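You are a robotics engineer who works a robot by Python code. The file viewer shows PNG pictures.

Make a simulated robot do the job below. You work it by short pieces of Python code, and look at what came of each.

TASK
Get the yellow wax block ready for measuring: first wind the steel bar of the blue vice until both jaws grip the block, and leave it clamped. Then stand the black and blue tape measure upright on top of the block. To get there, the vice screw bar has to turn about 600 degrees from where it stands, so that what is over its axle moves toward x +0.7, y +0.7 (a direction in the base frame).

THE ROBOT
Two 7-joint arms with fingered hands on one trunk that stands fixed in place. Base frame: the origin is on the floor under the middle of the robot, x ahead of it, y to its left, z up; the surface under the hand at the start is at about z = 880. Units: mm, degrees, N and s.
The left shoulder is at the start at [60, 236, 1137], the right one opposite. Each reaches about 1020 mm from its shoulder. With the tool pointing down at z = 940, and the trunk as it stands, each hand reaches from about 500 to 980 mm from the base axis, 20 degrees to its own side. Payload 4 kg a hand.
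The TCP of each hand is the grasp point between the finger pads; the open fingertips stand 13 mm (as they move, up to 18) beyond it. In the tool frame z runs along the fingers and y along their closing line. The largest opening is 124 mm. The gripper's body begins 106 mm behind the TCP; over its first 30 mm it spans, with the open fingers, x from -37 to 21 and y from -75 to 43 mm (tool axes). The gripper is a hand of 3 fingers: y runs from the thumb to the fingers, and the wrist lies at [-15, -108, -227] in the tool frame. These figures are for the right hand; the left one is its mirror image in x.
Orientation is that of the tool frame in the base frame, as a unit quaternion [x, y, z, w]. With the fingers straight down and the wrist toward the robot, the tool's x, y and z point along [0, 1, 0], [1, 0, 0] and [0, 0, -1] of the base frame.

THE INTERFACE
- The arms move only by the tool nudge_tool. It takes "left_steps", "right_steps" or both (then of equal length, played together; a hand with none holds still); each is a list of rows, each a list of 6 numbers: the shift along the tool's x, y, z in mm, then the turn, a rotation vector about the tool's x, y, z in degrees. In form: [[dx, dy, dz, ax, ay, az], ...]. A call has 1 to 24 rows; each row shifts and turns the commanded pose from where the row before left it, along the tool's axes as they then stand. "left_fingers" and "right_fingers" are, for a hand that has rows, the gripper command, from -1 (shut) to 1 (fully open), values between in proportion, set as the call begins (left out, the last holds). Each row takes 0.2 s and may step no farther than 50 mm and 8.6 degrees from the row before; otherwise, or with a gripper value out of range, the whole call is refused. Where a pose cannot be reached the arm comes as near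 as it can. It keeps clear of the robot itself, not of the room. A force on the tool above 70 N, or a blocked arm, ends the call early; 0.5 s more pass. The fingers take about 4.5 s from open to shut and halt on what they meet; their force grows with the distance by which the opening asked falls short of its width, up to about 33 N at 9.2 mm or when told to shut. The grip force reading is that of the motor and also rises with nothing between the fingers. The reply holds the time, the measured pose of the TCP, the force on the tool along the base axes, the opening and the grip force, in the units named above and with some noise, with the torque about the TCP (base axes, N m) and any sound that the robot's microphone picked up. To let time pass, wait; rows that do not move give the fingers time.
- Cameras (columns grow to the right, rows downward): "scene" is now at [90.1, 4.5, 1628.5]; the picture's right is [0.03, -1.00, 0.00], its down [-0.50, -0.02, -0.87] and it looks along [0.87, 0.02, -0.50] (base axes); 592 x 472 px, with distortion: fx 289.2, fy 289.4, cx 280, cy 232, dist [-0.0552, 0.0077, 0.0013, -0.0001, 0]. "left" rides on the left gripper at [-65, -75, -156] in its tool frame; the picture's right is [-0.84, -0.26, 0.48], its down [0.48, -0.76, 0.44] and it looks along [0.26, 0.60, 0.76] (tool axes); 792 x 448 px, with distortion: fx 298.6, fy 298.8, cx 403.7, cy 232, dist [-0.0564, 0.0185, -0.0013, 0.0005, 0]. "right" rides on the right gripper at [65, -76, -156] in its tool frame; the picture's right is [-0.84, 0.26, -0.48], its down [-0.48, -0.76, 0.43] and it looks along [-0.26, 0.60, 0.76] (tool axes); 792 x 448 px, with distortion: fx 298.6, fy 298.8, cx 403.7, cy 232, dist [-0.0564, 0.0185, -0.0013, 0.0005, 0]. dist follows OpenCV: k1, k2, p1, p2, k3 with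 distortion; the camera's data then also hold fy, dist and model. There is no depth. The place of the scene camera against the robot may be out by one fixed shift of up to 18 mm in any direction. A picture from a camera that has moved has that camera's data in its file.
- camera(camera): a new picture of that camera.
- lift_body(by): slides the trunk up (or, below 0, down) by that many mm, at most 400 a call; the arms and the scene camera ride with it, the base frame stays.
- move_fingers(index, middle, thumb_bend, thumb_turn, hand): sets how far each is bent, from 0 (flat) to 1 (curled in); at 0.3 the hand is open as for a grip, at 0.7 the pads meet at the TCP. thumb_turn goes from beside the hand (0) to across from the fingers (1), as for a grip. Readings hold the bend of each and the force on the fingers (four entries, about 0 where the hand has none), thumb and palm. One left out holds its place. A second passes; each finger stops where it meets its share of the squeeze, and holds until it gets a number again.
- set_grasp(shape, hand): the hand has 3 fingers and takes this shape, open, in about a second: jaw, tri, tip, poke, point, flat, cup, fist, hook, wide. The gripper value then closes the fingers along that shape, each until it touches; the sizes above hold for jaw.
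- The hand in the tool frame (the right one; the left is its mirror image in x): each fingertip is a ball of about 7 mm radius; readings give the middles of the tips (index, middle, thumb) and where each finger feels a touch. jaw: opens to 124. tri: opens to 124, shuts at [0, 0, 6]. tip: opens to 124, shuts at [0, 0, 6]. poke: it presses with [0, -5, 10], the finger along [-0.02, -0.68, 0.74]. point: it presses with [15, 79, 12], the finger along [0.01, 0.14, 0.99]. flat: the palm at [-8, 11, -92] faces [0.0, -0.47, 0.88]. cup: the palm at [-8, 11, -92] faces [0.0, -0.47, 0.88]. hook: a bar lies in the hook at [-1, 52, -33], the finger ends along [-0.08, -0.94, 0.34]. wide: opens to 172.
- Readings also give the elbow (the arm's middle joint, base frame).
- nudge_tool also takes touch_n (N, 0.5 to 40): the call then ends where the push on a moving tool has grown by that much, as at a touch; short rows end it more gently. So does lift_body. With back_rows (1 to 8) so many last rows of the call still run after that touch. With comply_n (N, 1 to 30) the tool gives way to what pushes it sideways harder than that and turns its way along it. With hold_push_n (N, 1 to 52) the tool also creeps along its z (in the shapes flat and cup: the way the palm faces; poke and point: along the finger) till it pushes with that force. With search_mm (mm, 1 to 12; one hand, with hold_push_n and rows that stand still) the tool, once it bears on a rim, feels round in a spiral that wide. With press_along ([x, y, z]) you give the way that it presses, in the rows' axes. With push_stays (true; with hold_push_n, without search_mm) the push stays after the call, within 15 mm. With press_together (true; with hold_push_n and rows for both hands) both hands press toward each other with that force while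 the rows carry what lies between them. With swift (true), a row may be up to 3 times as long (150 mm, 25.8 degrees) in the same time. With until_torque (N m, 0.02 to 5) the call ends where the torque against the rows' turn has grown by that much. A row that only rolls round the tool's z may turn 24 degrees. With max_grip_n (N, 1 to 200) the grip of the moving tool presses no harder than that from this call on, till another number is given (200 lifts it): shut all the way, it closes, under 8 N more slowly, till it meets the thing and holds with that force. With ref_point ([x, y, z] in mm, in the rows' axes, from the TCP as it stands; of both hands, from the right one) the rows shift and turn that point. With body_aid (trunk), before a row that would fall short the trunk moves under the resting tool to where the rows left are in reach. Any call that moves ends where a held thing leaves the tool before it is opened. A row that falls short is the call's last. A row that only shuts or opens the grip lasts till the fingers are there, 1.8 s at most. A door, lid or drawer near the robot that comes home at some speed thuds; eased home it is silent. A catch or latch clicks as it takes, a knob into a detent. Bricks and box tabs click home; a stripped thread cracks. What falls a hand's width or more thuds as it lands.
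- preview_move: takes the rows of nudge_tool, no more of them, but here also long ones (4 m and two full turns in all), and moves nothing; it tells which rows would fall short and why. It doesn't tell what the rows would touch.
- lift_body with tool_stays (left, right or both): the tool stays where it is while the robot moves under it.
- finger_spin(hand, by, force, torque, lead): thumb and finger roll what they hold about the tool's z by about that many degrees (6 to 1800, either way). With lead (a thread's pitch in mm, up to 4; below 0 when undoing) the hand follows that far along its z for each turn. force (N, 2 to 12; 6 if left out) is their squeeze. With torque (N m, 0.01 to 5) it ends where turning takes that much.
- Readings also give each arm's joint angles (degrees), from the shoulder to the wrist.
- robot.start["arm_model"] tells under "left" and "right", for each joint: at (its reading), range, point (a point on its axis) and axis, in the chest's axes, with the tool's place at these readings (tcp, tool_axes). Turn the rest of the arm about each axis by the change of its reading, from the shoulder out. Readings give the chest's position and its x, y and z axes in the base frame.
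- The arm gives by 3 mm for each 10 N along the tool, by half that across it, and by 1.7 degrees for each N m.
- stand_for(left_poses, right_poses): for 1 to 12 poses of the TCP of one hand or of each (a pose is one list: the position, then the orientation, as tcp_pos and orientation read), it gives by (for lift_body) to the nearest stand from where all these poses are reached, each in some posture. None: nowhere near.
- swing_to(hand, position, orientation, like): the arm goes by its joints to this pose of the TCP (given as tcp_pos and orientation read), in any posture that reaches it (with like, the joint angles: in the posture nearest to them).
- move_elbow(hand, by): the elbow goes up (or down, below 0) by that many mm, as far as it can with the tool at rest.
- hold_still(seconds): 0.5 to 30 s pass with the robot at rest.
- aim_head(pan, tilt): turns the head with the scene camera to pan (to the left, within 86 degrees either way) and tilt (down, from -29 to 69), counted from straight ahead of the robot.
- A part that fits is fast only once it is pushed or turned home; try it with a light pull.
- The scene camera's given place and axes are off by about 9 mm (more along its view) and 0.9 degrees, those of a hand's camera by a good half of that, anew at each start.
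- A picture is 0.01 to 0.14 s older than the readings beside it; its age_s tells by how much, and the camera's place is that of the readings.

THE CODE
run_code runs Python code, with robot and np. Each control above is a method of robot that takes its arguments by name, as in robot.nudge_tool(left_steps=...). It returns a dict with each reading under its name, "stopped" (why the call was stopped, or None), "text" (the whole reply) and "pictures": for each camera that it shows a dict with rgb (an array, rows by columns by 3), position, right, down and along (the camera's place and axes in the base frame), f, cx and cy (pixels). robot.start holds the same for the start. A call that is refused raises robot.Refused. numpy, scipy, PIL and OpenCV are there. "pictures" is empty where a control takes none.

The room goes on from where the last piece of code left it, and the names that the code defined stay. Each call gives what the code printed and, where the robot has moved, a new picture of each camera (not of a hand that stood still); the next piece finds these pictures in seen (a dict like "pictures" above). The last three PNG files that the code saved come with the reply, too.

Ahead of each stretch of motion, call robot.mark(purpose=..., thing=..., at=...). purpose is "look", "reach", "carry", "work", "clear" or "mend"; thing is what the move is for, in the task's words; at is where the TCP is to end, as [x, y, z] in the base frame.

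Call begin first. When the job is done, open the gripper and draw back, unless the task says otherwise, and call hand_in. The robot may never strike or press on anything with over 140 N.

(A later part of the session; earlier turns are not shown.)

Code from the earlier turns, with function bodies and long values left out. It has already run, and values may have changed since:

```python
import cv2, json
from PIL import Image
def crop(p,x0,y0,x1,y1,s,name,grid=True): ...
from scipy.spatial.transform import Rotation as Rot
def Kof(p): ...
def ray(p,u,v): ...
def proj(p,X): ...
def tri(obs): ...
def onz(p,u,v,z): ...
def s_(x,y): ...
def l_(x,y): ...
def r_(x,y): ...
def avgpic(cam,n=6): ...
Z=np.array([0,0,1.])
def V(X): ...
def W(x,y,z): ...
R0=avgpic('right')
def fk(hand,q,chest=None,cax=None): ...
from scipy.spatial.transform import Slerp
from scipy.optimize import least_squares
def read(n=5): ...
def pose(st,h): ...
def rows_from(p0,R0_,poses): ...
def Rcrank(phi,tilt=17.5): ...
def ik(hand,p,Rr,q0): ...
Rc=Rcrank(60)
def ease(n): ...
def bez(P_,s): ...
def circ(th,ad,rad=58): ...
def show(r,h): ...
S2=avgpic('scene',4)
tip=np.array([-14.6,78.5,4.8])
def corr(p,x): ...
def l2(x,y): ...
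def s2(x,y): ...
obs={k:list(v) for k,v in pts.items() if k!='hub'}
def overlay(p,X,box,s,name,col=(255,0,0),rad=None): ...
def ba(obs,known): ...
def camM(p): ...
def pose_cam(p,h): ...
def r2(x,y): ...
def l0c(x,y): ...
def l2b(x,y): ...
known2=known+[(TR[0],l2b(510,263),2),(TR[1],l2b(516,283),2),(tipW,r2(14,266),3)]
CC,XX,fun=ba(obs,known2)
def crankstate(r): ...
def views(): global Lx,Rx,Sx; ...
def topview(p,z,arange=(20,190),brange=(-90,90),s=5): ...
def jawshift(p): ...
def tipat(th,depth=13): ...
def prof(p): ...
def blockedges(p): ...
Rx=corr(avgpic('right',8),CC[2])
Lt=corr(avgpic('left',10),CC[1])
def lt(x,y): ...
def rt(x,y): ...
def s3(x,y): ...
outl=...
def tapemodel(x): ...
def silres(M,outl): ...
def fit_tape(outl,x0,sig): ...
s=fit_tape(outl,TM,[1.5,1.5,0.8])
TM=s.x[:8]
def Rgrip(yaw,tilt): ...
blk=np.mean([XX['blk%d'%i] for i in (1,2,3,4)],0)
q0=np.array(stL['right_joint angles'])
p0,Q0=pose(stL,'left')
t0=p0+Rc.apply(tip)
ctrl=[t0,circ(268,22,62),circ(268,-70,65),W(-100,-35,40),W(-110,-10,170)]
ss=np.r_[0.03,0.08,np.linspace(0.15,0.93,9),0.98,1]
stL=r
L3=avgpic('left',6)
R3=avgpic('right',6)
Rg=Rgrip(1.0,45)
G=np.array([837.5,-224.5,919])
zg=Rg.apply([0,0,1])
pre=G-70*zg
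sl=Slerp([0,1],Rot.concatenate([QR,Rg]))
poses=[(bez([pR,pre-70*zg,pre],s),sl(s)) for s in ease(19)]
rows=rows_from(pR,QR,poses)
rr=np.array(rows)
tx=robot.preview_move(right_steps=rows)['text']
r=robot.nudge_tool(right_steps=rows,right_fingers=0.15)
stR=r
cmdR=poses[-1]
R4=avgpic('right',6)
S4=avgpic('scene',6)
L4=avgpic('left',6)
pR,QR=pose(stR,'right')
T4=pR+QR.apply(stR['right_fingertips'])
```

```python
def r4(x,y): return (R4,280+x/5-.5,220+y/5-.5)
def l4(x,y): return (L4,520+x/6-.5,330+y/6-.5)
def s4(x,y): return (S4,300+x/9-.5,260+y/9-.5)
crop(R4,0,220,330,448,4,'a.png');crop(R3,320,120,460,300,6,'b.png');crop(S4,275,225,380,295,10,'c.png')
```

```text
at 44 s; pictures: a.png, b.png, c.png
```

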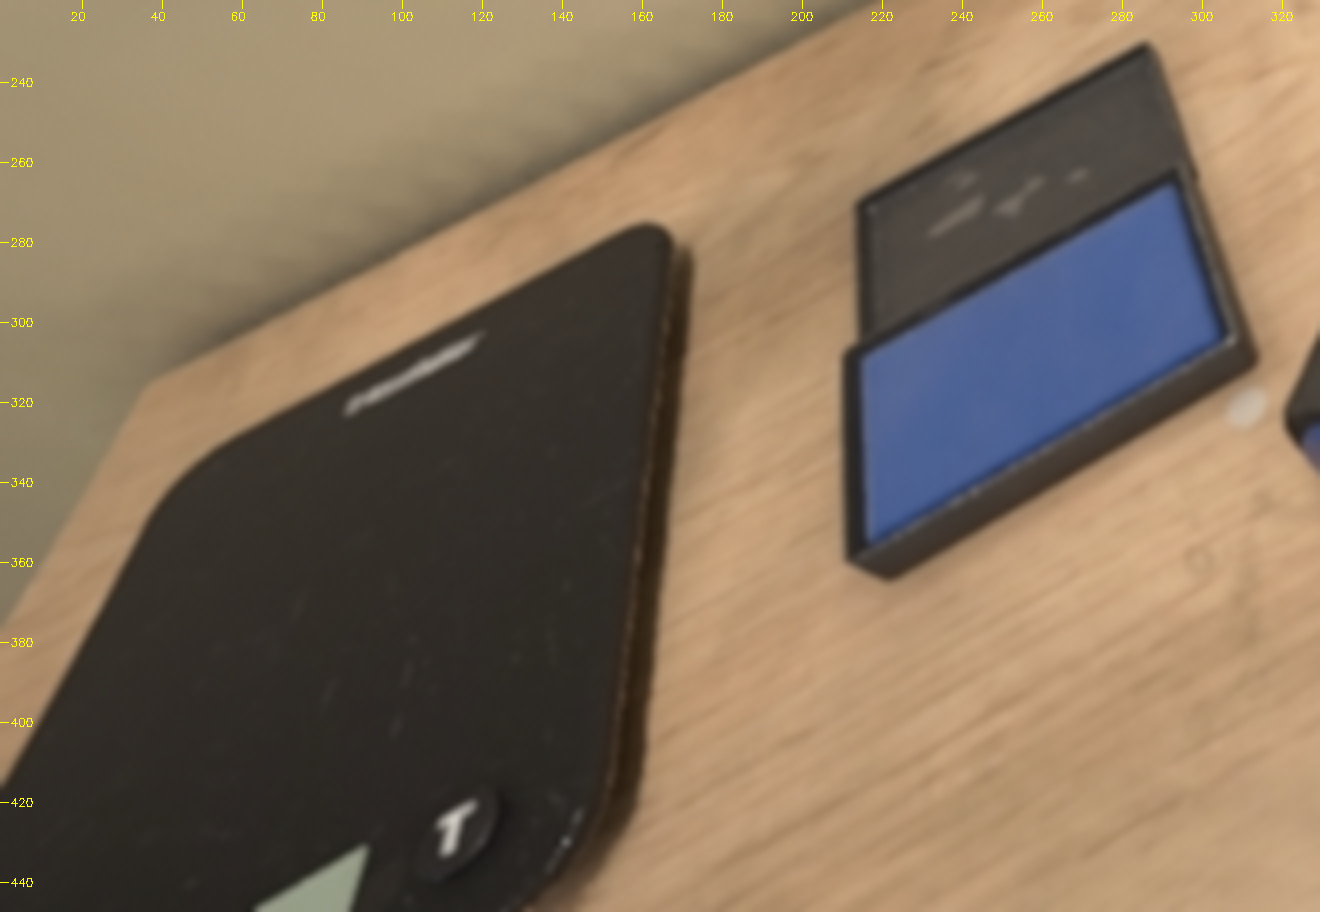

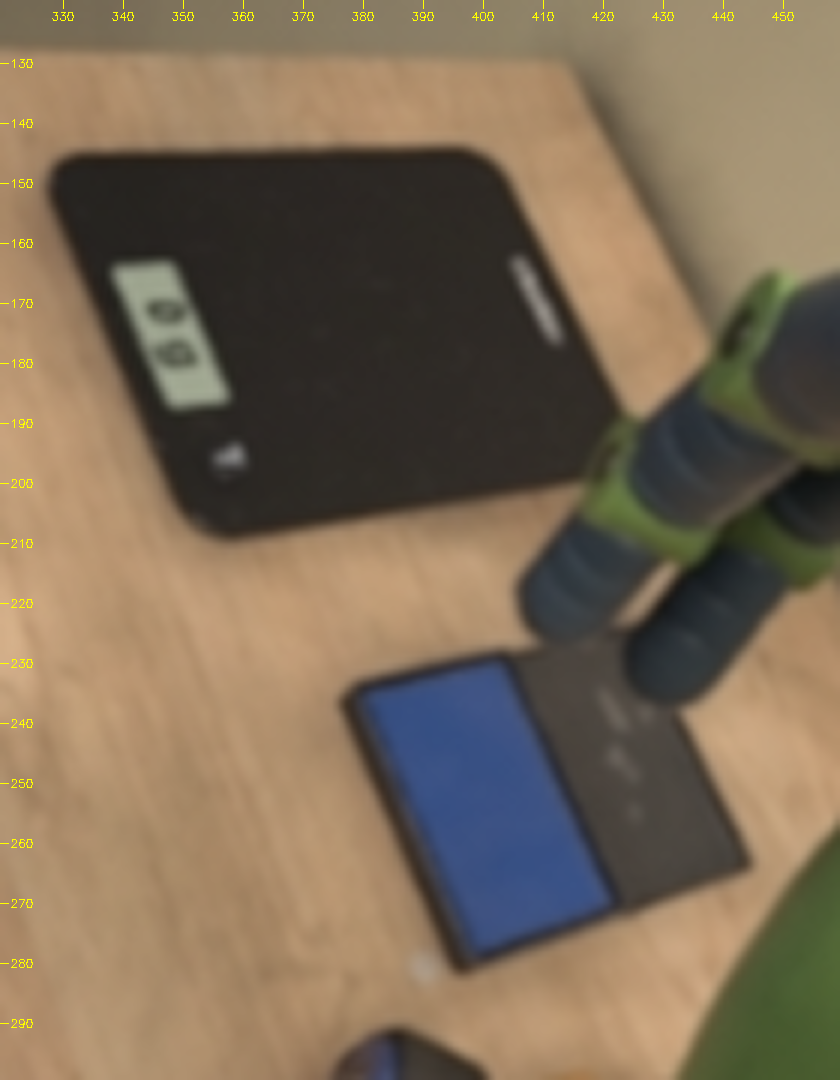

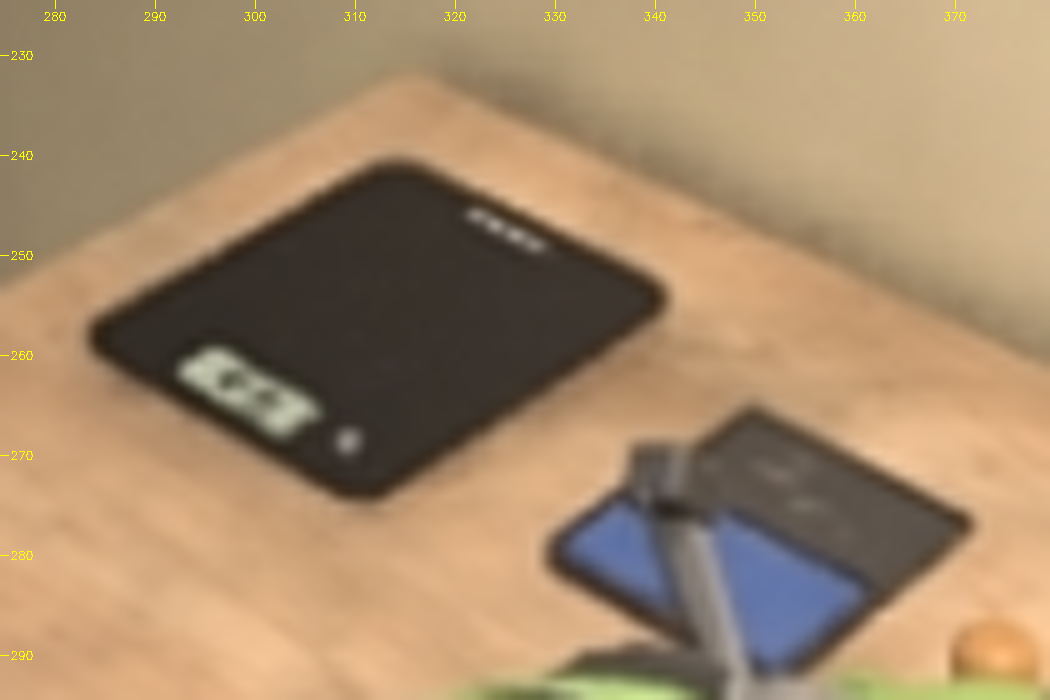

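```python
def r4b(x,y): return (R4,x/4-.5,220+y/4-.5)
def r3(x,y): return (R3,320+x/6-.5,120+y/6-.5)
def s4b(x,y): return (S4,275+x/10-.5,225+y/10-.5)
obs['T']=[r3(231,458),l0c(426,74),r4b(454,826),s4b(348,441)]
obs['logo']=[r3(537,300),r4b(413,375),s4b(506,231)]
obs['spot']=[r3(425,968),r4b(1246,408)]
obs['ink1']=[r3(362,693),r4b(867,543),s4b(560,552)]
obs['ink2']=[r3(503,658),r4b(861,360)]
obs['ink3']=[r3(614,904),r4b(1173,181),s4b(868,592)]
obs['ink4']=[r3(475,955),r4b(1223,334)]
obs['tcorner']=[r3(569,61),r4b(148,382),s4b(417,68)]
obs['card2']=obs['card2'][:3]+[(R4,483.5,398)]
obs['btn']=obs['btn'][:3]+[r4(497,460),l4(388,530)]
obs['lab']=[(R0,376,305.5),l2b(145,838),r4(368,622),l4(255,525)]
obs['knob']=[(S2,373.8,290.7),r4(369,60),l4(377,452)]
known3=known2+[(T4[0],r4(627,134),1.2),(T4[1],r4(722,184),1.2),(T4[2],r4(475,772),3),(T4[1],l4(572,587),1.5),(T4[2],l4(420,490),1.5)]
def ba2(obs,known):
    keys=list(obs);X0=np.array([tri(obs[k])[0] for k in keys])
    sig=np.array([[7,7,12,.6,.6,.6],[3,3,4,.35,.35,.35],[3,3,4,.35,.35,.35]])
    ps={}
    for o in list(obs.values())+[[k[1] for k in known]]:
        for p,u,v in o: ps[id(p)]=p
    ids=list(ps);n=len(ids);s2_=np.array([.7,.7,.7,.1,.1,.1])
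    byp={i:[(j,u,v) for j,k in enumerate(keys) for p,u,v in obs[k] if id(p)==i] for i in ids}
    def res(x):
        c=x[:18].reshape(3,6);d=x[18:18+6*n].reshape(n,6);X=x[18+6*n:].reshape(-1,3);o=[(c/sig).ravel(),(d/s2_).ravel()]
        C={i:corr(ps[i],c[ps[i]['id']]+d[j]) for j,i in enumerate(ids)}
        for i in ids:
            if byp[i]:
                B_=np.array(byp[i]);o.append(((proj(C[i],X[B_[:,0].astype(int)])-B_[:,1:])/(0.5 if ps[i]['id']==0 else 0.8)).ravel())
        for Xi,(p,u,v),s in known: o.append((proj(C[id(p)],Xi)[0]-[u,v])/s)
        return np.concatenate(o)
    s=least_squares(res,np.r_[np.zeros(18+6*n),X0.ravel()],loss='soft_l1',max_nfev=40)
    c=s.x[:18].reshape(3,6);d=s.x[18:18+6*n].reshape(n,6)
    return c,dict(zip(keys,s.x[18+6*n:].reshape(-1,3))),s.fun,{i:corr(ps[i],c[ps[i]['id']]+d[j]) for j,i in enumerate(ids)}
CC2,XX2,fun,CP=ba2(obs,known3);print(CC2,np.sqrt(np.mean(fun**2)),np.abs(fun).max());print(fun[-42:])
for k in XX2: print(k,XX2[k],XX2[k]-XX[k] if k in XX else '')
```

```text
[[ -3.03  -0.6   13.48  -0.3    0.43   0.36]
 [ -3.14   3.74  -1.75  -0.08   0.12   0.17]
 [ -0.21  -1.47 -11.35   0.08  -0.08  -0.4 ]] 9.413311117240426 159.3933913138101
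[-0.05  0.16 -0.41  0.19 -0.01  0.87  0.78 -2.82 -0.3  -0.21 -0.07 -0.01 -0.28 -0.46 -0.27  0.29  0.09  0.08 -0.2  -0.16 -0.06  0.24 -0.64  0.1   0.9  -0.77
 -1.47 -0.02 -0.03  0.32 -0.63 -0.67 -0.79 -0.3   0.05 -0.73  0.19 -0.99  0.19 -0.24 -0.48 -0.15]
endA [823.49 344.49 926.15] [ 0.44 -0.82 -1.08]
endB [715.72 237.22 925.73] [-0.31 -0.91 -0.66]
blk1 [860.82 259.93 993.84] [-0.21 -0.48 -1.45]
blk2 [895.32 226.55 994.1 ] [-0.04 -0.54 -1.42]
blk3 [846.5  179.65 994.31] [-0.52 -0.6  -0.89]
blk4 [813.52 212.03 994.13] [-0.68 -0.56 -0.93]
bolt [881.95  83.58 898.25] [ 0.41 -1.63 -2.3 ]
fj1 [ 916.67  244.81 1001.7 ] [ 0.1  -0.49 -1.54]
fj2 [ 815.46  145.03 1002.96] [-0.89 -0.59 -0.52]
mj1 [ 872.3   291.38 1001.94] [-0.06 -0.35 -1.67]
mj2 [ 771.53  190.89 1003.27] [-0.97 -0.45 -0.45]
fronttop [ 773.63  236.81 1002.74] [-0.9  -0.51 -0.98]
frontmid [758.   251.82 949.29] [-0.54 -0.77 -1.11]
jawc [ 755.9   207.11 1002.22] [-1.02 -0.48 -0.93]
thk [647.46 276.84 880.21] [ 0.23 -0.78 -1.03]
ix1 [675.23 306.14 897.76] [ 0.39 -0.56 -0.94]
ix2 [697.47 284.94 898.64] [ 0.4  -0.78 -0.97]
card1 [762.65 -57.32 877.1 ] [-0.23 -4.29 -2.3 ]
card2 [ 875.52 -183.34  795.47] [ 55.83 -82.2  -85.72]
T [1044.47  -91.51  901.93] [ 2.27 -4.22 -0.05]
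lcd [1083.51  -54.14  896.72] [ 5.11 -6.05 -3.63]
btn [ 814.84 -228.76  939.21] [-0.55 -4.48 -0.52]
lab [ 838.19 -208.2   914.38] [ 0.91 -4.27 -0.15]
logo [1207.22 -174.65  898.38] 
spot [ 909.38 -228.07  885.68] 
ink1 [ 989.84 -171.17  894.09] 
ink2 [1036.31 -215.23  891.78] 
ink3 [ 963.94 -285.77  893.83] 
ink4 [ 915.22 -240.12  899.82] 
tcorner [1386.75 -148.82  879.97] 
knob [ 870.91 -304.68  939.73]
at 44 s; pictures: none, as the robot has not moved
```

```python
obs['card2']=obs['card2'][:3];obs['card3']=[r2(690,524),(R4,483.5,398)]
CC2,XX2,fun,CP=ba2(obs,known3);print(CC2,np.sqrt(np.mean(fun**2)),np.abs(fun).max());print(fun[-42:])
for k in XX2: print(k,XX2[k],[ (p['id'],(proj(CP[id(p)],XX2[k])[0]-[u,v]).round(1).tolist()) for p,u,v in obs[k]])
```

```text
[[ -1.68   2.39  13.4   -0.11   0.35   0.39]
 [ -2.98   3.64  -1.7   -0.1    0.1    0.12]
 [ -0.31  -0.95 -10.76   0.2   -0.09  -0.4 ]] 0.48859803544192215 2.761273733458703
[-0.12  0.22 -0.36  0.02  0.07  0.72  0.76 -2.76 -0.31 -0.22 -0.08 -0.03 -0.37 -0.4  -0.23  0.5   0.13  0.22 -0.22 -0.21 -0.01  0.36 -0.58  0.22  0.76 -0.91
 -1.35  0.05  0.09  0.39 -0.11 -0.47 -0.73 -0.28  0.16 -0.67  0.15 -0.84  0.13 -0.14 -0.54 -0.07]
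endA [823.64 344.52 926.04] [(0, [0.5, -0.2]), (1, [0.8, -0.6]), (2, [-0.4, -0.1]), (1, [-0.4, 0.2])]
endB [715.93 237.12 925.69] [(0, [-0.2, 0.2]), (1, [-0.2, 0.0]), (2, [-0.0, -0.5]), (1, [0.4, 0.3])]
blk1 [860.93 260.01 993.98] [(0, [-0.1, 0.3]), (1, [-0.2, -0.4]), (2, [-0.0, 0.1])]
blk2 [895.44 226.68 994.28] [(0, [0.2, 0.0]), (1, [0.2, 0.2]), (2, [-0.0, -0.3])]
blk3 [846.69 179.73 994.4 ] [(0, [0.1, 0.4]), (1, [0.2, 0.1]), (2, [0.0, -0.6])]
blk4 [813.71 212.07 994.17] [(0, [-0.2, -0.1]), (1, [-0.1, -0.1]), (2, [0.0, 0.3])]
bolt [882.22  83.77 898.56] [(0, [0.1, -0.1]), (1, [-0.1, 0.0]), (2, [-0.1, 0.1])]
fj1 [ 916.75  244.96 1001.88] [(0, [-0.5, -0.5]), (1, [0.1, 0.1]), (2, [0.1, 0.3])]
fj2 [ 815.68  145.08 1002.99] [(0, [-0.1, -0.2]), (1, [0.3, 0.3]), (2, [0.1, -0.2])]
mj1 [ 872.37  291.47 1002.09] [(0, [0.0, -0.2]), (1, [-0.2, -0.0]), (2, [-0.1, 0.3])]
mj2 [ 771.75  190.88 1003.27] [(0, [0.2, 0.5]), (1, [0.3, 0.1]), (2, [-0.0, -1.0])]
fronttop [ 773.81  236.79 1002.74] [(1, [-0.3, -0.1]), (2, [-0.3, -0.2]), (1, [0.3, 0.7])]
frontmid [758.2  251.77 949.29] [(1, [0.1, -0.9]), (2, [-0.0, 1.4]), (1, [-0.4, -0.4])]
jawc [ 756.1   207.06 1002.25] [(1, [-0.4, 0.3]), (2, [0.2, 0.1]), (1, [0.3, -0.1])]
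thk [647.61 276.69 880.23] [(0, [-0.2, -0.2]), (1, [0.1, 0.1])]
ix1 [675.34 306.04 897.76] [(0, [0.3, 0.1]), (1, [-0.1, -0.1])]
ix2 [697.62 284.83 898.63] [(0, [-0.1, -0.1]), (1, [0.0, 0.1])]
card1 [762.61 -55.81 878.89] [(2, [0.6, -0.2]), (1, [0.3, 0.4]), (0, [-0.8, -0.1])]
card2 [ 819.79 -104.21  880.69] [(2, [-0.3, -0.1]), (1, [-0.0, 0.1]), (0, [0.3, -0.2])]
T [1046.23  -91.97  900.29] [(2, [-0.1, -0.2]), (1, [-0.2, -0.5]), (2, [0.1, 0.1]), (0, [0.1, 0.2])]
lcd [1081.98  -51.99  898.47] [(2, [-0.1, 0.3]), (1, [-0.2, -0.2])]
btn [ 814.88 -228.66  939.67] [(2, [0.6, 0.2]), (0, [0.3, 0.4]), (1, [0.5, -0.1]), (2, [-0.7, 0.4]), (1, [-0.0, 0.4])]
lab [ 838.32 -208.44  914.5 ] [(2, [0.6, 0.1]), (1, [-0.4, -0.7]), (2, [0.5, 0.1]), (1, [-0.2, -0.2])]
logo [1210.86 -175.5   896.25] [(2, [-0.1, -0.1]), (2, [-0.0, -0.0]), (0, [0.1, 0.0])]
spot [ 911.97 -229.63  882.21] [(2, [-0.1, -0.0]), (2, [0.0, -0.0])]
ink1 [ 992.29 -171.99  891.62] [(2, [0.4, -0.1]), (2, [0.3, 0.4]), (0, [0.1, -0.6])]
ink2 [1038.97 -216.35  889.5 ] [(2, [-0.3, -0.1]), (2, [0.0, -0.1])]
ink3 [ 965.24 -286.75  892.56] [(2, [0.1, 0.0]), (2, [0.0, 0.0]), (0, [-0.0, -0.0])]
ink4 [ 917.59 -241.65  896.91] [(2, [0.7, 0.2]), (2, [-0.1, 0.3])]
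tcorner [1392.18 -149.61  877.51] [(2, [-0.3, 0.1]), (2, [0.0, -0.3]), (0, [-0.3, 0.0])]
knob [ 870.55 -304.34  940.27] [(0, [0.1, 0.0]), (2, [-0.6, 0.1]), (1, [0.6, 1.4])]
card3 [ 735.85 -199.06  884.3 ] [(2, [0.2, 0.2]), (2, [-0.1, 0.1])]
at 44 s; pictures: none, as the robot has not moved
```

```python
R4c,R3c,L4c,S2c=CP[id(R4)],CP[id(R3)],CP[id(L4)],CP[id(S2)]
def sw(l,p): return [(p,u,v) for _,u,v in l]
outl2=[sw(outl[1],R3c),sw(outl[2],S2c),
 sw([r4(*q) for q in [(206,522),(240,440),(277,360),(320,342),(380,330),(450,338),(540,383),(610,435),(232,575),(300,635),(380,660),(450,678),(630,703)]],R4c),
 sw([l4(*q) for q in [(140,527),(185,460),(215,432),(255,425),(300,442),(360,476),(413,570),(405,620),(380,675),(220,615),(290,688)]],L4c)]
s=fit_tape(outl2,TM+[0,-4,0,0,0,0,0,0],[1,.5,1,1]);print(s.x,s.fun,np.sqrt(np.diag(np.linalg.inv(s.jac.T@s.jac))));TM2=s.x[:8]
overlay(R4c,tapemodel(TM2),(310,275,420,375),9,'a.png');
def sideview(p,o,e1,e2,r1,r2_,s=8):
    A_,B_=np.meshgrid(np.arange(*r1,1/s),np.arange(r2_[1],r2_[0],-1/s))
    X=o+A_[...,None]*e1+B_[...,None]*e2
    uv=proj(p,X.reshape(-1,3)).reshape(*A_.shape,2).astype(np.float32)
    return cv2.remap(p['rgb'],uv[...,0],uv[...,1],cv2.INTER_CUBIC)
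```

```text
[ 837.99 -230.03   -0.31   69.38   60.14   29.36   41.97  879.66    0.52   -0.1     0.06    0.05    0.02   -0.02   -0.67    1.01] [ 0.06  2.27 -2.09 -1.33  0.3  -0.09  0.9  -0.96 -0.65  0.91  0.07 -1.34 -0.3  -1.3  -1.84 -0.26  1.04  0.97 -1.38 -2.76  0.23  1.65  2.36  1.68  0.96  0.05
 -2.62 -1.4   2.22  2.09 -3.28 -3.15  2.31  3.6  -1.45 -1.55 -0.86  0.54  0.27 -0.25 -1.48  1.3   1.33 -3.44 -0.25  1.51 -0.23  0.52 -0.1   0.12  0.1   0.02
 -0.02 -0.67  1.01] [0.98 0.81 0.47 0.63 0.73 0.59 0.4  1.09 0.41 0.41 0.24 0.27 0.78 0.82 0.53 0.4 ]
at 44 s; pictures: a.png
```

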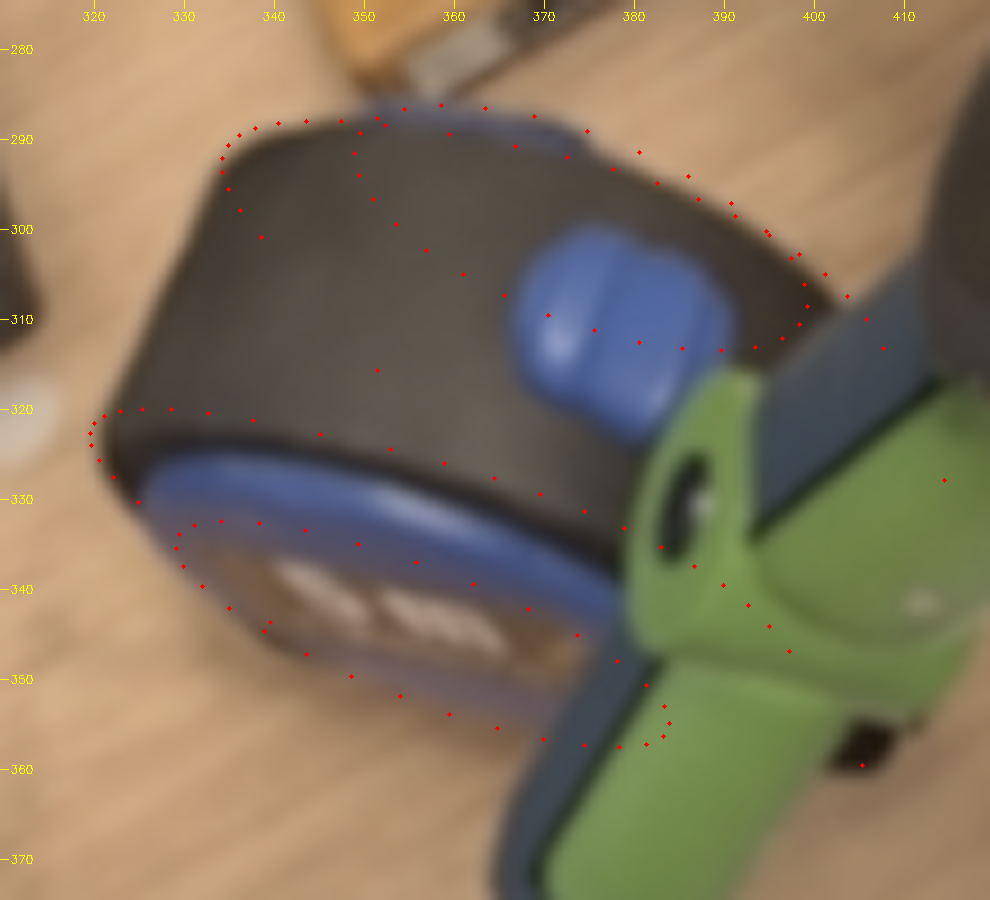

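```python
pR,QR=pose(stR,'right');pR=(pR+pose_cam(R4,'right')[0])/2;print(pR,(QR.inv()*cmdR[1]).as_rotvec(degrees=True))
Rg=Rgrip(0.0,45);G=np.array([834.5,-229,920])
sl=Slerp([0,1],Rot.concatenate([QR,Rg]))
poses=[(pR+(G-pR)*s,sl(s)) for s in ease(7)]
robot.mark(purpose='reach',thing='black and blue tape measure',at=G.tolist())
r=robot.nudge_tool(right_steps=rows_from(pR,QR,poses));show(r,'right');cmdR=poses[-1]
assert r['stopped'] is None and np.linalg.norm(r['right_contact_force'])<3 and max(r['right_finger forces'])<0.6 and np.linalg.norm(np.array(r['right_tcp_pos'])-G)<4
R5=avgpic('right',3);R5['id']=2
r=robot.nudge_tool(right_steps=[[0]*6]*10,right_fingers=-1,max_grip_n=20);show(r,'right');stR=r;print(r.get('right_touch'),r['right_gripper_force'])
R6=avgpic('right',6);R6['id']=2;L6=avgpic('left',6);L6['id']=1
i1=overlay(corr(R5,CC2[2]),tapemodel(TM2),(320,230,460,400),5,'a.png');i2=overlay(corr(R6,CC2[2]),tapemodel(TM2),(320,230,460,400),5,'a.png')
Image.fromarray(np.hstack([i1,i2])).save('a.png');crop(L6,520,370,640,448,8,'b.png')
```

```text
[ 786.72 -227.31  969.92] [-0.15 -0.03  0.18]
t 45.6 stopped None
  tcp_pos [834.3, -228.8, 921.7]
  orientation [0.925, 0.001, 0.381, 0.001]
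  contact_force [0.9, -0.1, -0.1]
  moment [0.01, 0.01, 0.0]
  finger_gap 71.6
  bend [0.47, 0.47, 0.47, 1.0]
  finger forces [0.0, 0.0, 0.0, 0.0, 0.4, 0.0]
  fingertips [[7.6, 42.6, 5.8], [-9.6, 43.5, 4.8], [0.1, -44.8, 5.7]]
  joint angles [-48.6, 90.3, -76.2, 86.4, 20.7, 15.8, 117.7]
  elbow [350.7, 25.5, 1219.6]
  chest [2.2, 3.4, 1137.7]
t 49.5 stopped None
  tcp_pos [834.2, -229.1, 921.7]
  orientation [0.924, 0.004, 0.381, 0.003]
  contact_force [-0.2, -1.3, 0.9]
  moment [-0.09, -0.02, 0.02]
  finger_gap 36.8
  bend [0.64, 0.63, 0.52, 1.0]
  finger forces [13.4, 8.0, 0.1, 0.0, 20.5, 0.1]
  fingertips [[8.0, 16.2, 5.0], [-8.7, 18.3, 4.8], [-0.1, -34.0, 7.9]]
  joint angles [-48.6, 90.5, -76.3, 86.4, 20.7, 15.8, 117.7]
  elbow [348.1, 26.0, 1218.9]
  chest [2.1, 3.3, 1137.7]
[[7.5, 12.6, 3.1], [-9.1, 12.8, 3.8], [3.0, -14.5, -14.5]] 19.8
at 50 s; pictures: scene, right, a.png, b.png
```

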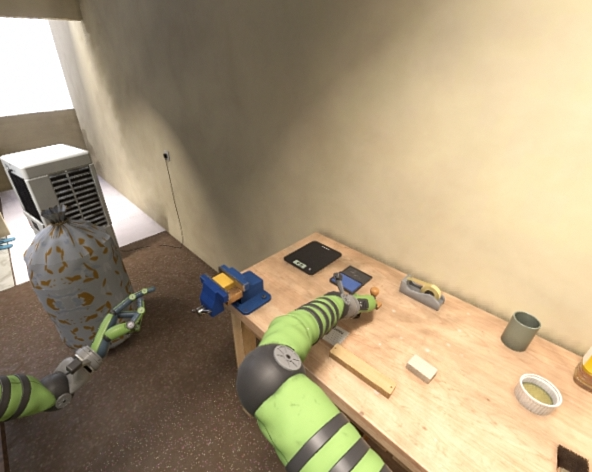

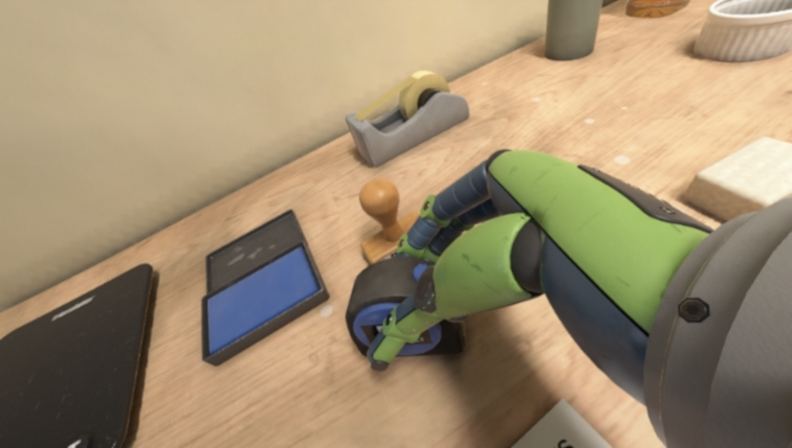

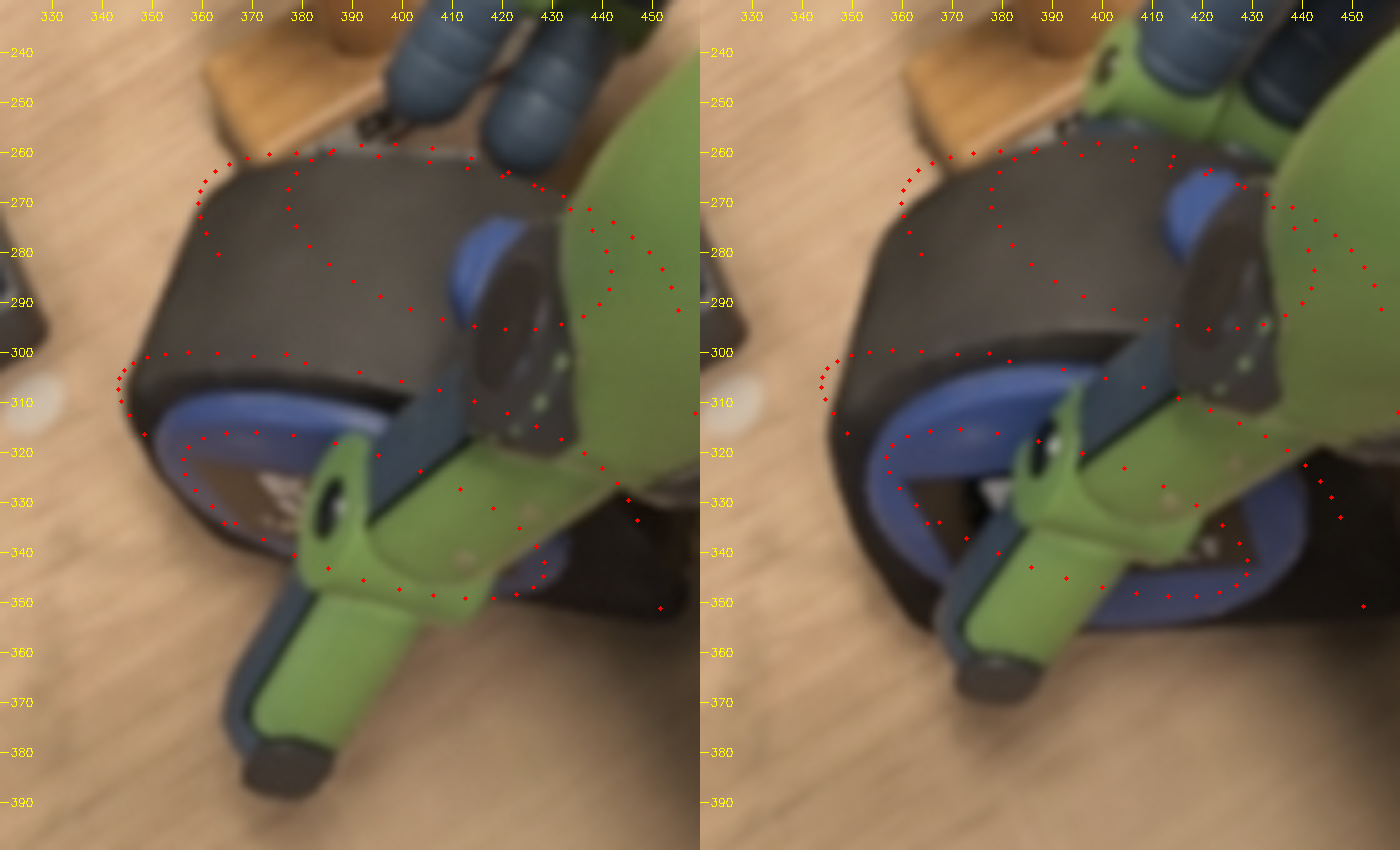

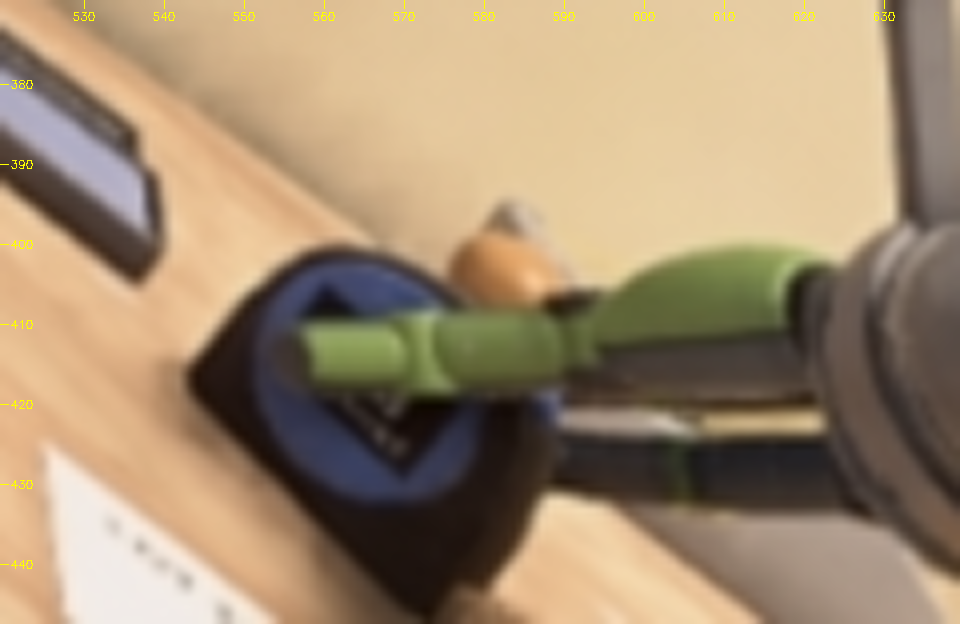

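```python
R5c=corr(R5,CC2[2]);R6c=corr(R6,CC2[2]);L6c=corr(L6,CC2[1])
o=np.array([838,-229+19.5,880.]);ex=np.array([1.,0,0])
Ltc=dict(Lt)
ims=[sideview(p_,o,ex,Z,(-45,45),(-8,75),6) for p_ in (L4c,R4c,R5c)]
for im in ims:
    for x in range(-40,41,10): cv2.line(im,((x+45)*6,0),((x+45)*6,498),(255,255,0) if x==0 else (90,160,90),1)
    for z in range(0,71,10): cv2.line(im,(0,(75-z)*6),(540,(75-z)*6),(90,160,90),1)
Image.fromarray(np.hstack(ims)).save('a.png')
def bright(p,g=0.6):
    q=dict(p);q['rgb']=(255*(p['rgb']/255.)**g).astype(np.uint8);return q
crop(bright(R5),335,245,480,375,7,'b.png');crop(bright(R6),335,245,480,375,7,'c.png')
```

```text
at 50 s; pictures: a.png, b.png, c.png
```

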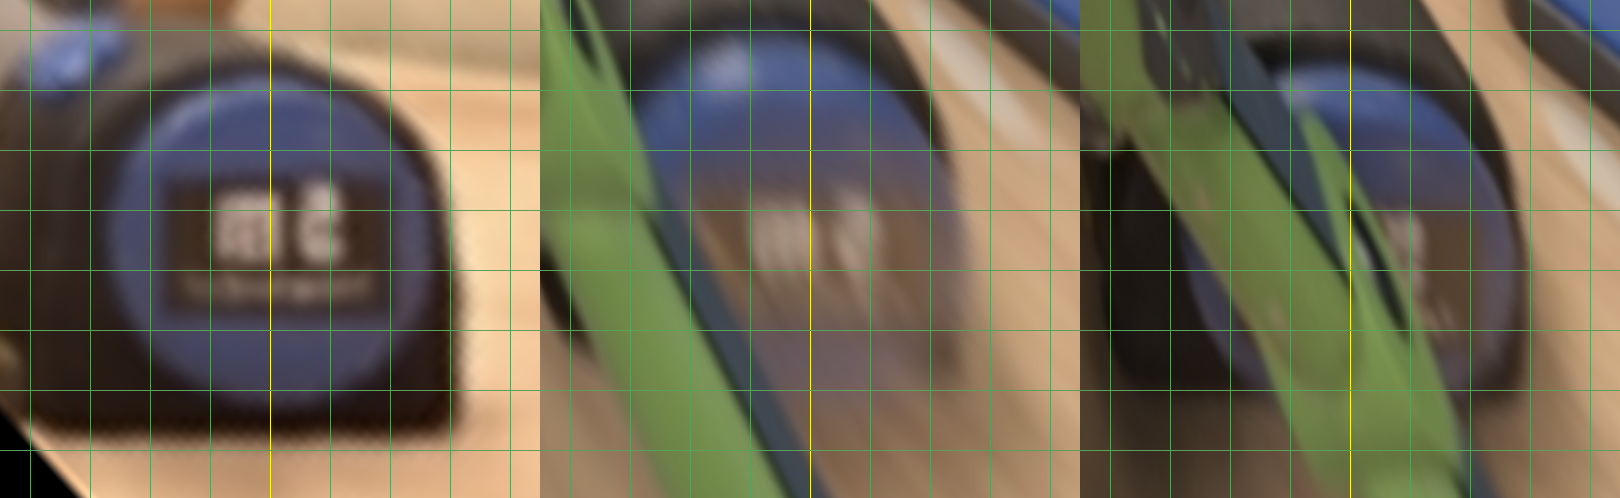

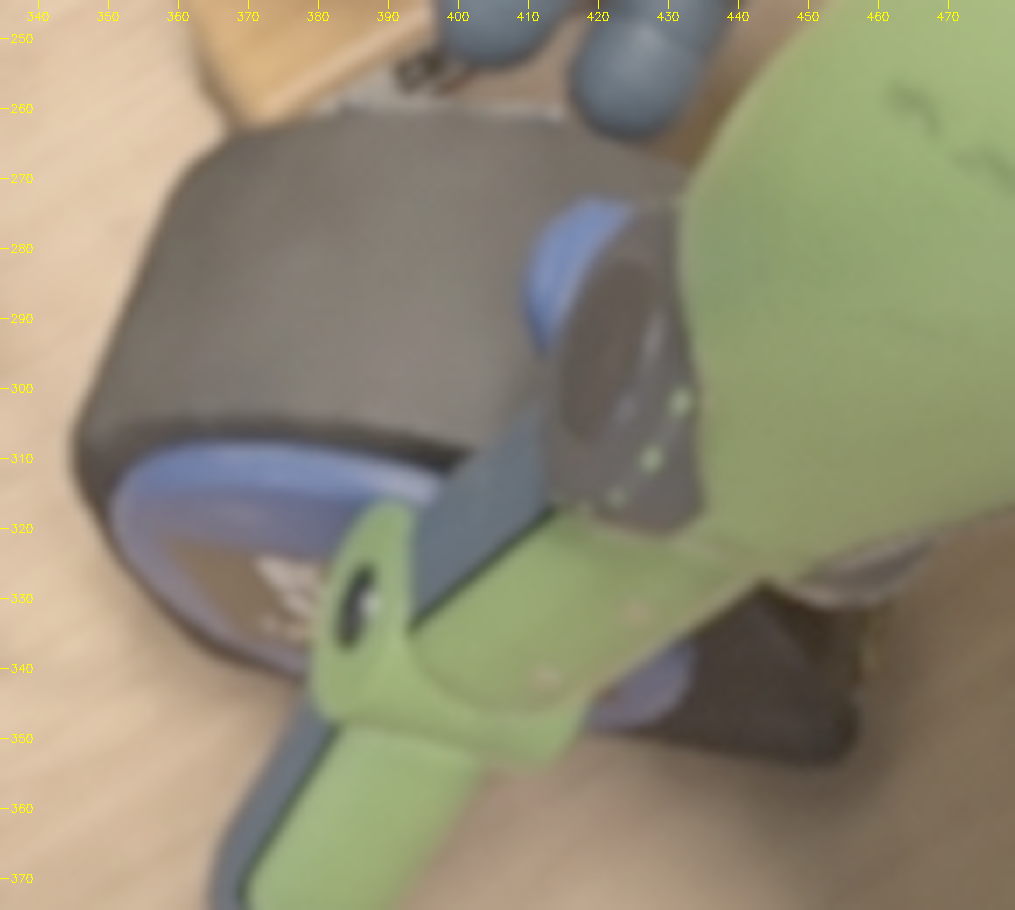

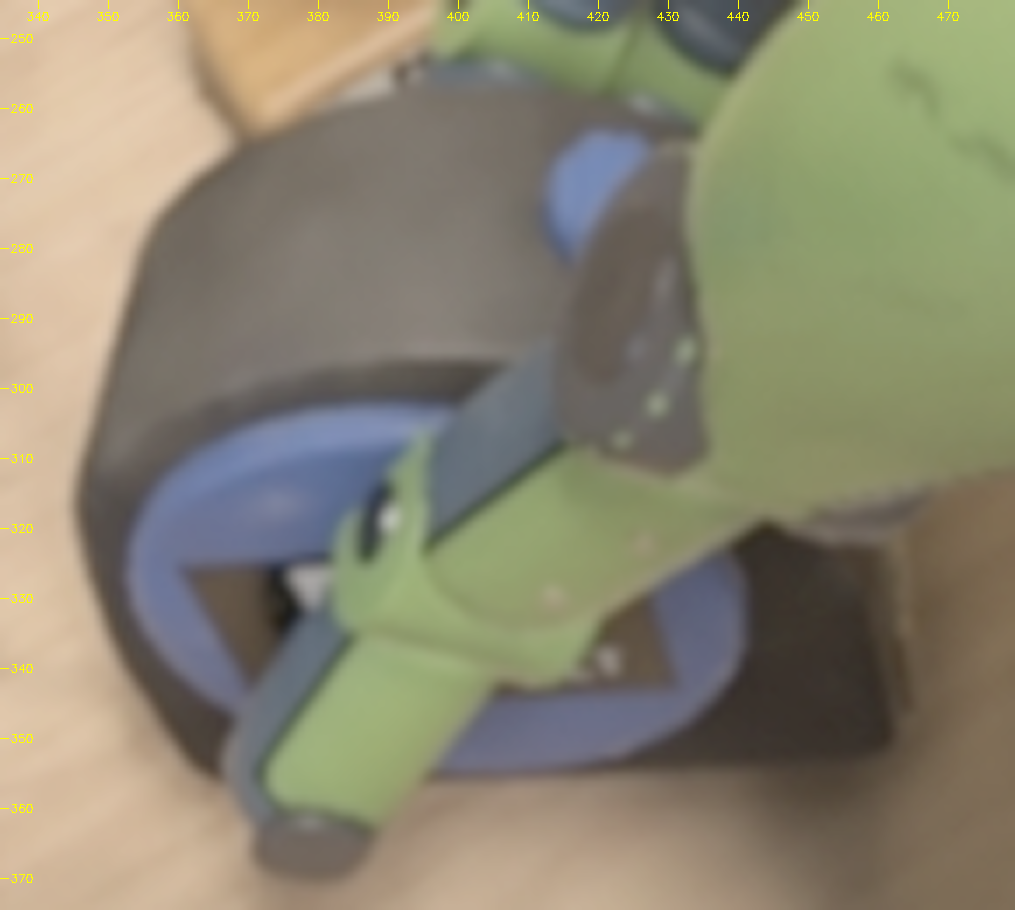

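```python
def c5(pts_): return np.array([[335+x/7-.5,245+y/7-.5] for x,y in pts_])
def uv(l): return np.array([[u,v] for _,u,v in l])
def shape(sh):
    h,xf,xb,rt_,hw,rd,hd,lx,lz,hl,e1,e2=sh
    an=np.linspace(0,np.pi/2,16)
    def prof_(d): return np.r_[np.c_[np.cos(an).clip(0)**e1*(xb-d),np.sin(an)**e1*(rt_-d)],np.c_[-np.cos(an[::-1]).clip(0)**e2*(xf-d),np.sin(an[::-1])**e2*(rt_-d)],[[-xf+d,-h+d],[xb-d,-h+d]]]
    P3=lambda q,y: np.c_[q[:,0],np.full(len(q),y),q[:,1]]
    ad=np.linspace(0,2*np.pi,60);dc=np.c_[np.cos(ad),np.sin(ad)]
    body=np.vstack([P3(prof_(1.2),hw),P3(prof_(1.2),-hw),P3(prof_(0),hw-1.5),P3(prof_(0),-hw+1.5),P3(dc*rd,hd),P3(dc*rd,-hd),P3(dc*(rd-4),hl),P3(dc*(rd-4),-hl)])
    disc=np.vstack([P3(dc*rd,hd),P3(dc*rd,hw),P3(dc*(rd-4),hl)])
    lab=P3(np.array([[lx,lz],[lx,-lz],[-lx,-lz],[-lx,lz]]),hl)
    return dict(sil=body,disc=disc,face=P3(prof_(0.6),hw-0.5),lab=lab)
def featres(M,pos,Ro,p,F,off=(0,0)):
    o=[]
    for k,v in F.items():
        q=proj(p,pos+Ro.apply(M[k]))+off
        if k=='lab':
            for i,w in v.items(): o+=list(q[i]-w)
        else:
            h=cv2.convexHull(q.astype(np.float32));o+=[cv2.pointPolygonTest(h,(float(u),float(w)),True) for u,w in v]
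    return np.array(o)
F5=dict(sil=c5([(70,440),(100,360),(140,270),(175,185),(230,133),(330,110),(450,108),(560,123),(685,168),(95,530),(150,603),(215,662),(300,690),(620,738),(720,755),(810,765)]),
 disc=c5([(110,510),(140,465),(240,440),(340,452),(430,482),(140,565),(220,640),(300,672),(590,728),(660,715),(692,670),(680,637)]),face=c5([(160,423),(290,418),(400,435),(470,455)]),lab={0:c5([(160,530)])[0]})
F6=dict(sil=c5([(73,500),(95,400),(120,310),(150,225),(240,148),(340,105),(450,87),(560,92),(660,118),(90,590),(130,680),(190,765),(450,783),(650,772),(850,757)]),
 disc=c5([(127,575),(160,485),(250,425),(360,402),(450,405),(160,658),(225,712),(460,773),(560,768),(660,738),(725,688),(747,625),(725,555)]),face=c5([(180,415),(280,375),(400,358),(500,365)]),lab={0:c5([(178,568)])[0],2:c5([(682,687)])[0]})
F4=dict(sil=uv(outl2[2]),disc=np.array([[310+x/9-.5,275+y/9-.5] for x,y in [(140,500),(170,462),(250,452),(370,478),(500,530),(620,600),(190,570),(330,660),(480,715)]]))
FL4=dict(sil=uv(outl2[3]),disc=uv([l4(*q) for q in [(180,520),(197,462),(240,437),(295,462),(330,520),(325,578),(275,617),(215,590)]]),lab={0:uv([l4(232,458)])[0],1:uv([l4(200,508)])[0],2:uv([l4(283,595)])[0],3:uv([l4(317,540)])[0]})
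def l6(pts_): return np.array([[520+x/8-.5,370+y/8-.5] for x,y in pts_])
FL6=dict(sil=l6([(185,378),(240,305),(300,255),(345,242),(400,258),(450,288),(555,450),(530,530),(290,495),(400,600)]),disc=l6([(255,350),(280,285),(335,260),(400,282),(483,430),(455,485),(395,507),(310,460)]),lab={0:l6([(326,283)])[0],2:l6([(405,480)])[0]})
up=[(R3c,dict(sil=uv(outl2[0])),1),(S2c,dict(sil=uv(outl2[1])),.5),(R4c,F4,1),(R5c,F5,1.5),(L4c,FL4,1)]
sh0=np.array([32.5,34,31,32,16,27.5,17.5,19.5,11.7,19,1,1])
def f(x):
    M=shape(x[:12]);o=[(x[:12]-sh0)/np.array([3,3,3,3,2,2,2,2,2,2,.2,.2])]
    pos=x[12:15];Ro=Rot.from_euler('z',x[15],degrees=True);o.append([(pos[2]-x[0]-880.5)/1.5])
    off=x[22:].reshape(-1,2)
    for (p,F,sg),of in zip(up,off): o+= [featres(M,pos,Ro,p,F,of)/0.5,of/sg]
    pos2=x[16:19];R2_=Rot.from_rotvec(x[19:22],degrees=True)
    o+=[featres(M,pos2,R2_,R6c,F6,off[3])/0.5,featres(M,pos2,R2_,L6c,FL6,off[5])/0.5,off[5]/1.0]
    return np.concatenate(o)
x0=np.r_[sh0,838,-229,914,0,838,-226,914,14,0,14,np.zeros(12)]
stp=np.full(len(x0),0.1);stp[10:12]=0.01
s=least_squares(f,x0,jac=lambda x:np.stack([(f(x+e*h)-f(x-e*h))/2/h for e,h in zip(np.eye(len(x)),stp)],1),loss='soft_l1',max_nfev=60)
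print(s.x,np.sqrt(np.mean(s.fun**2)),np.abs(s.fun).max());print(np.sqrt(np.diag(np.linalg.inv(s.jac.T@s.jac))))
SH=s.x[:12];M=shape(SH);posH=s.x[16:19];RH=Rot.from_rotvec(s.x[19:22],degrees=True);offR=s.x[28:30]
pR,QR=pose_cam(R6,'right');print(pR,'in hand',QR.inv().apply(posH-pR),QR.inv().apply(RH.as_rotvec(degrees=True)),'lowest',(posH+RH.apply(M['sil']))[:,2].min())
print('tips in obj',RH.inv().apply(pR+QR.apply(stR['right_fingertips'])-posH),'touch',RH.inv().apply(pR+QR.apply(stR['right_touch'])-posH))
overlay(bright(R6c),posH+RH.apply(np.vstack([M['face'],M['disc'][:60],M['lab']])),(335,245,480,375),7,'a.png');
```

```text
code32:6: RuntimeWarning: divide by zero encountered in power
  def prof_(d): return np.r_[np.c_[np.cos(an).clip(0)**e1*(xb-d),np.sin(an)**e1*(rt_-d)],np.c_[-np.cos(an[::-1]).clip(0)**e2*(xf-d),np.sin(an[::-1])**e2*(rt_-d)],[[-xf+d,-h+d],[xb-d,-h+d]]]
code32:16: RuntimeWarning: invalid value encountered in matmul
  q=proj(p,pos+Ro.apply(M[k]))+off
code2:10: RuntimeWarning: invalid value encountered in matmul
  c=np.stack([X@p['right'],X@p['down'],X@p['along']],1)
[  32.21   35.4    33.24   30.54   16.04   26.32   18.77   18.99   11.39   19.37    1.02    0.91  838.37 -228.08  913.36    0.73  835.79 -224.1   917.56
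    9.21    1.88   13.59    0.18    0.31    0.27   -0.03    0.18   -0.69    0.24    0.75    0.1    -0.49   -0.7    -0.67] 0.9758179084088994 3.3597845681579233
[0.52 0.52 0.41 0.35 0.17 0.2  0.23 0.29 0.37 0.31 0.03 0.04 0.79 0.78 0.96 0.28 0.75 0.72 1.09 0.35 0.92 0.42 0.42 0.39 0.26 0.39 0.68 0.78 0.88 0.96 0.45
 0.37 0.48 0.4 ]
[ 834.   -228.35  920.77] in hand [-0.99 -4.26  3.53] [16.13 -1.81 -3.13] lowest 882.9746132669317
tips in obj [[  2.31 -20.44   8.86]
 [ -9.67 -21.64  -2.9 ]
 [ 10.65  27.24  -6.98]] touch [[  1.5  -16.43   9.18]
 [ -9.34 -16.07  -3.41]
 [ -7.41  14.69  13.22]]
at 50 s; pictures: a.png
```

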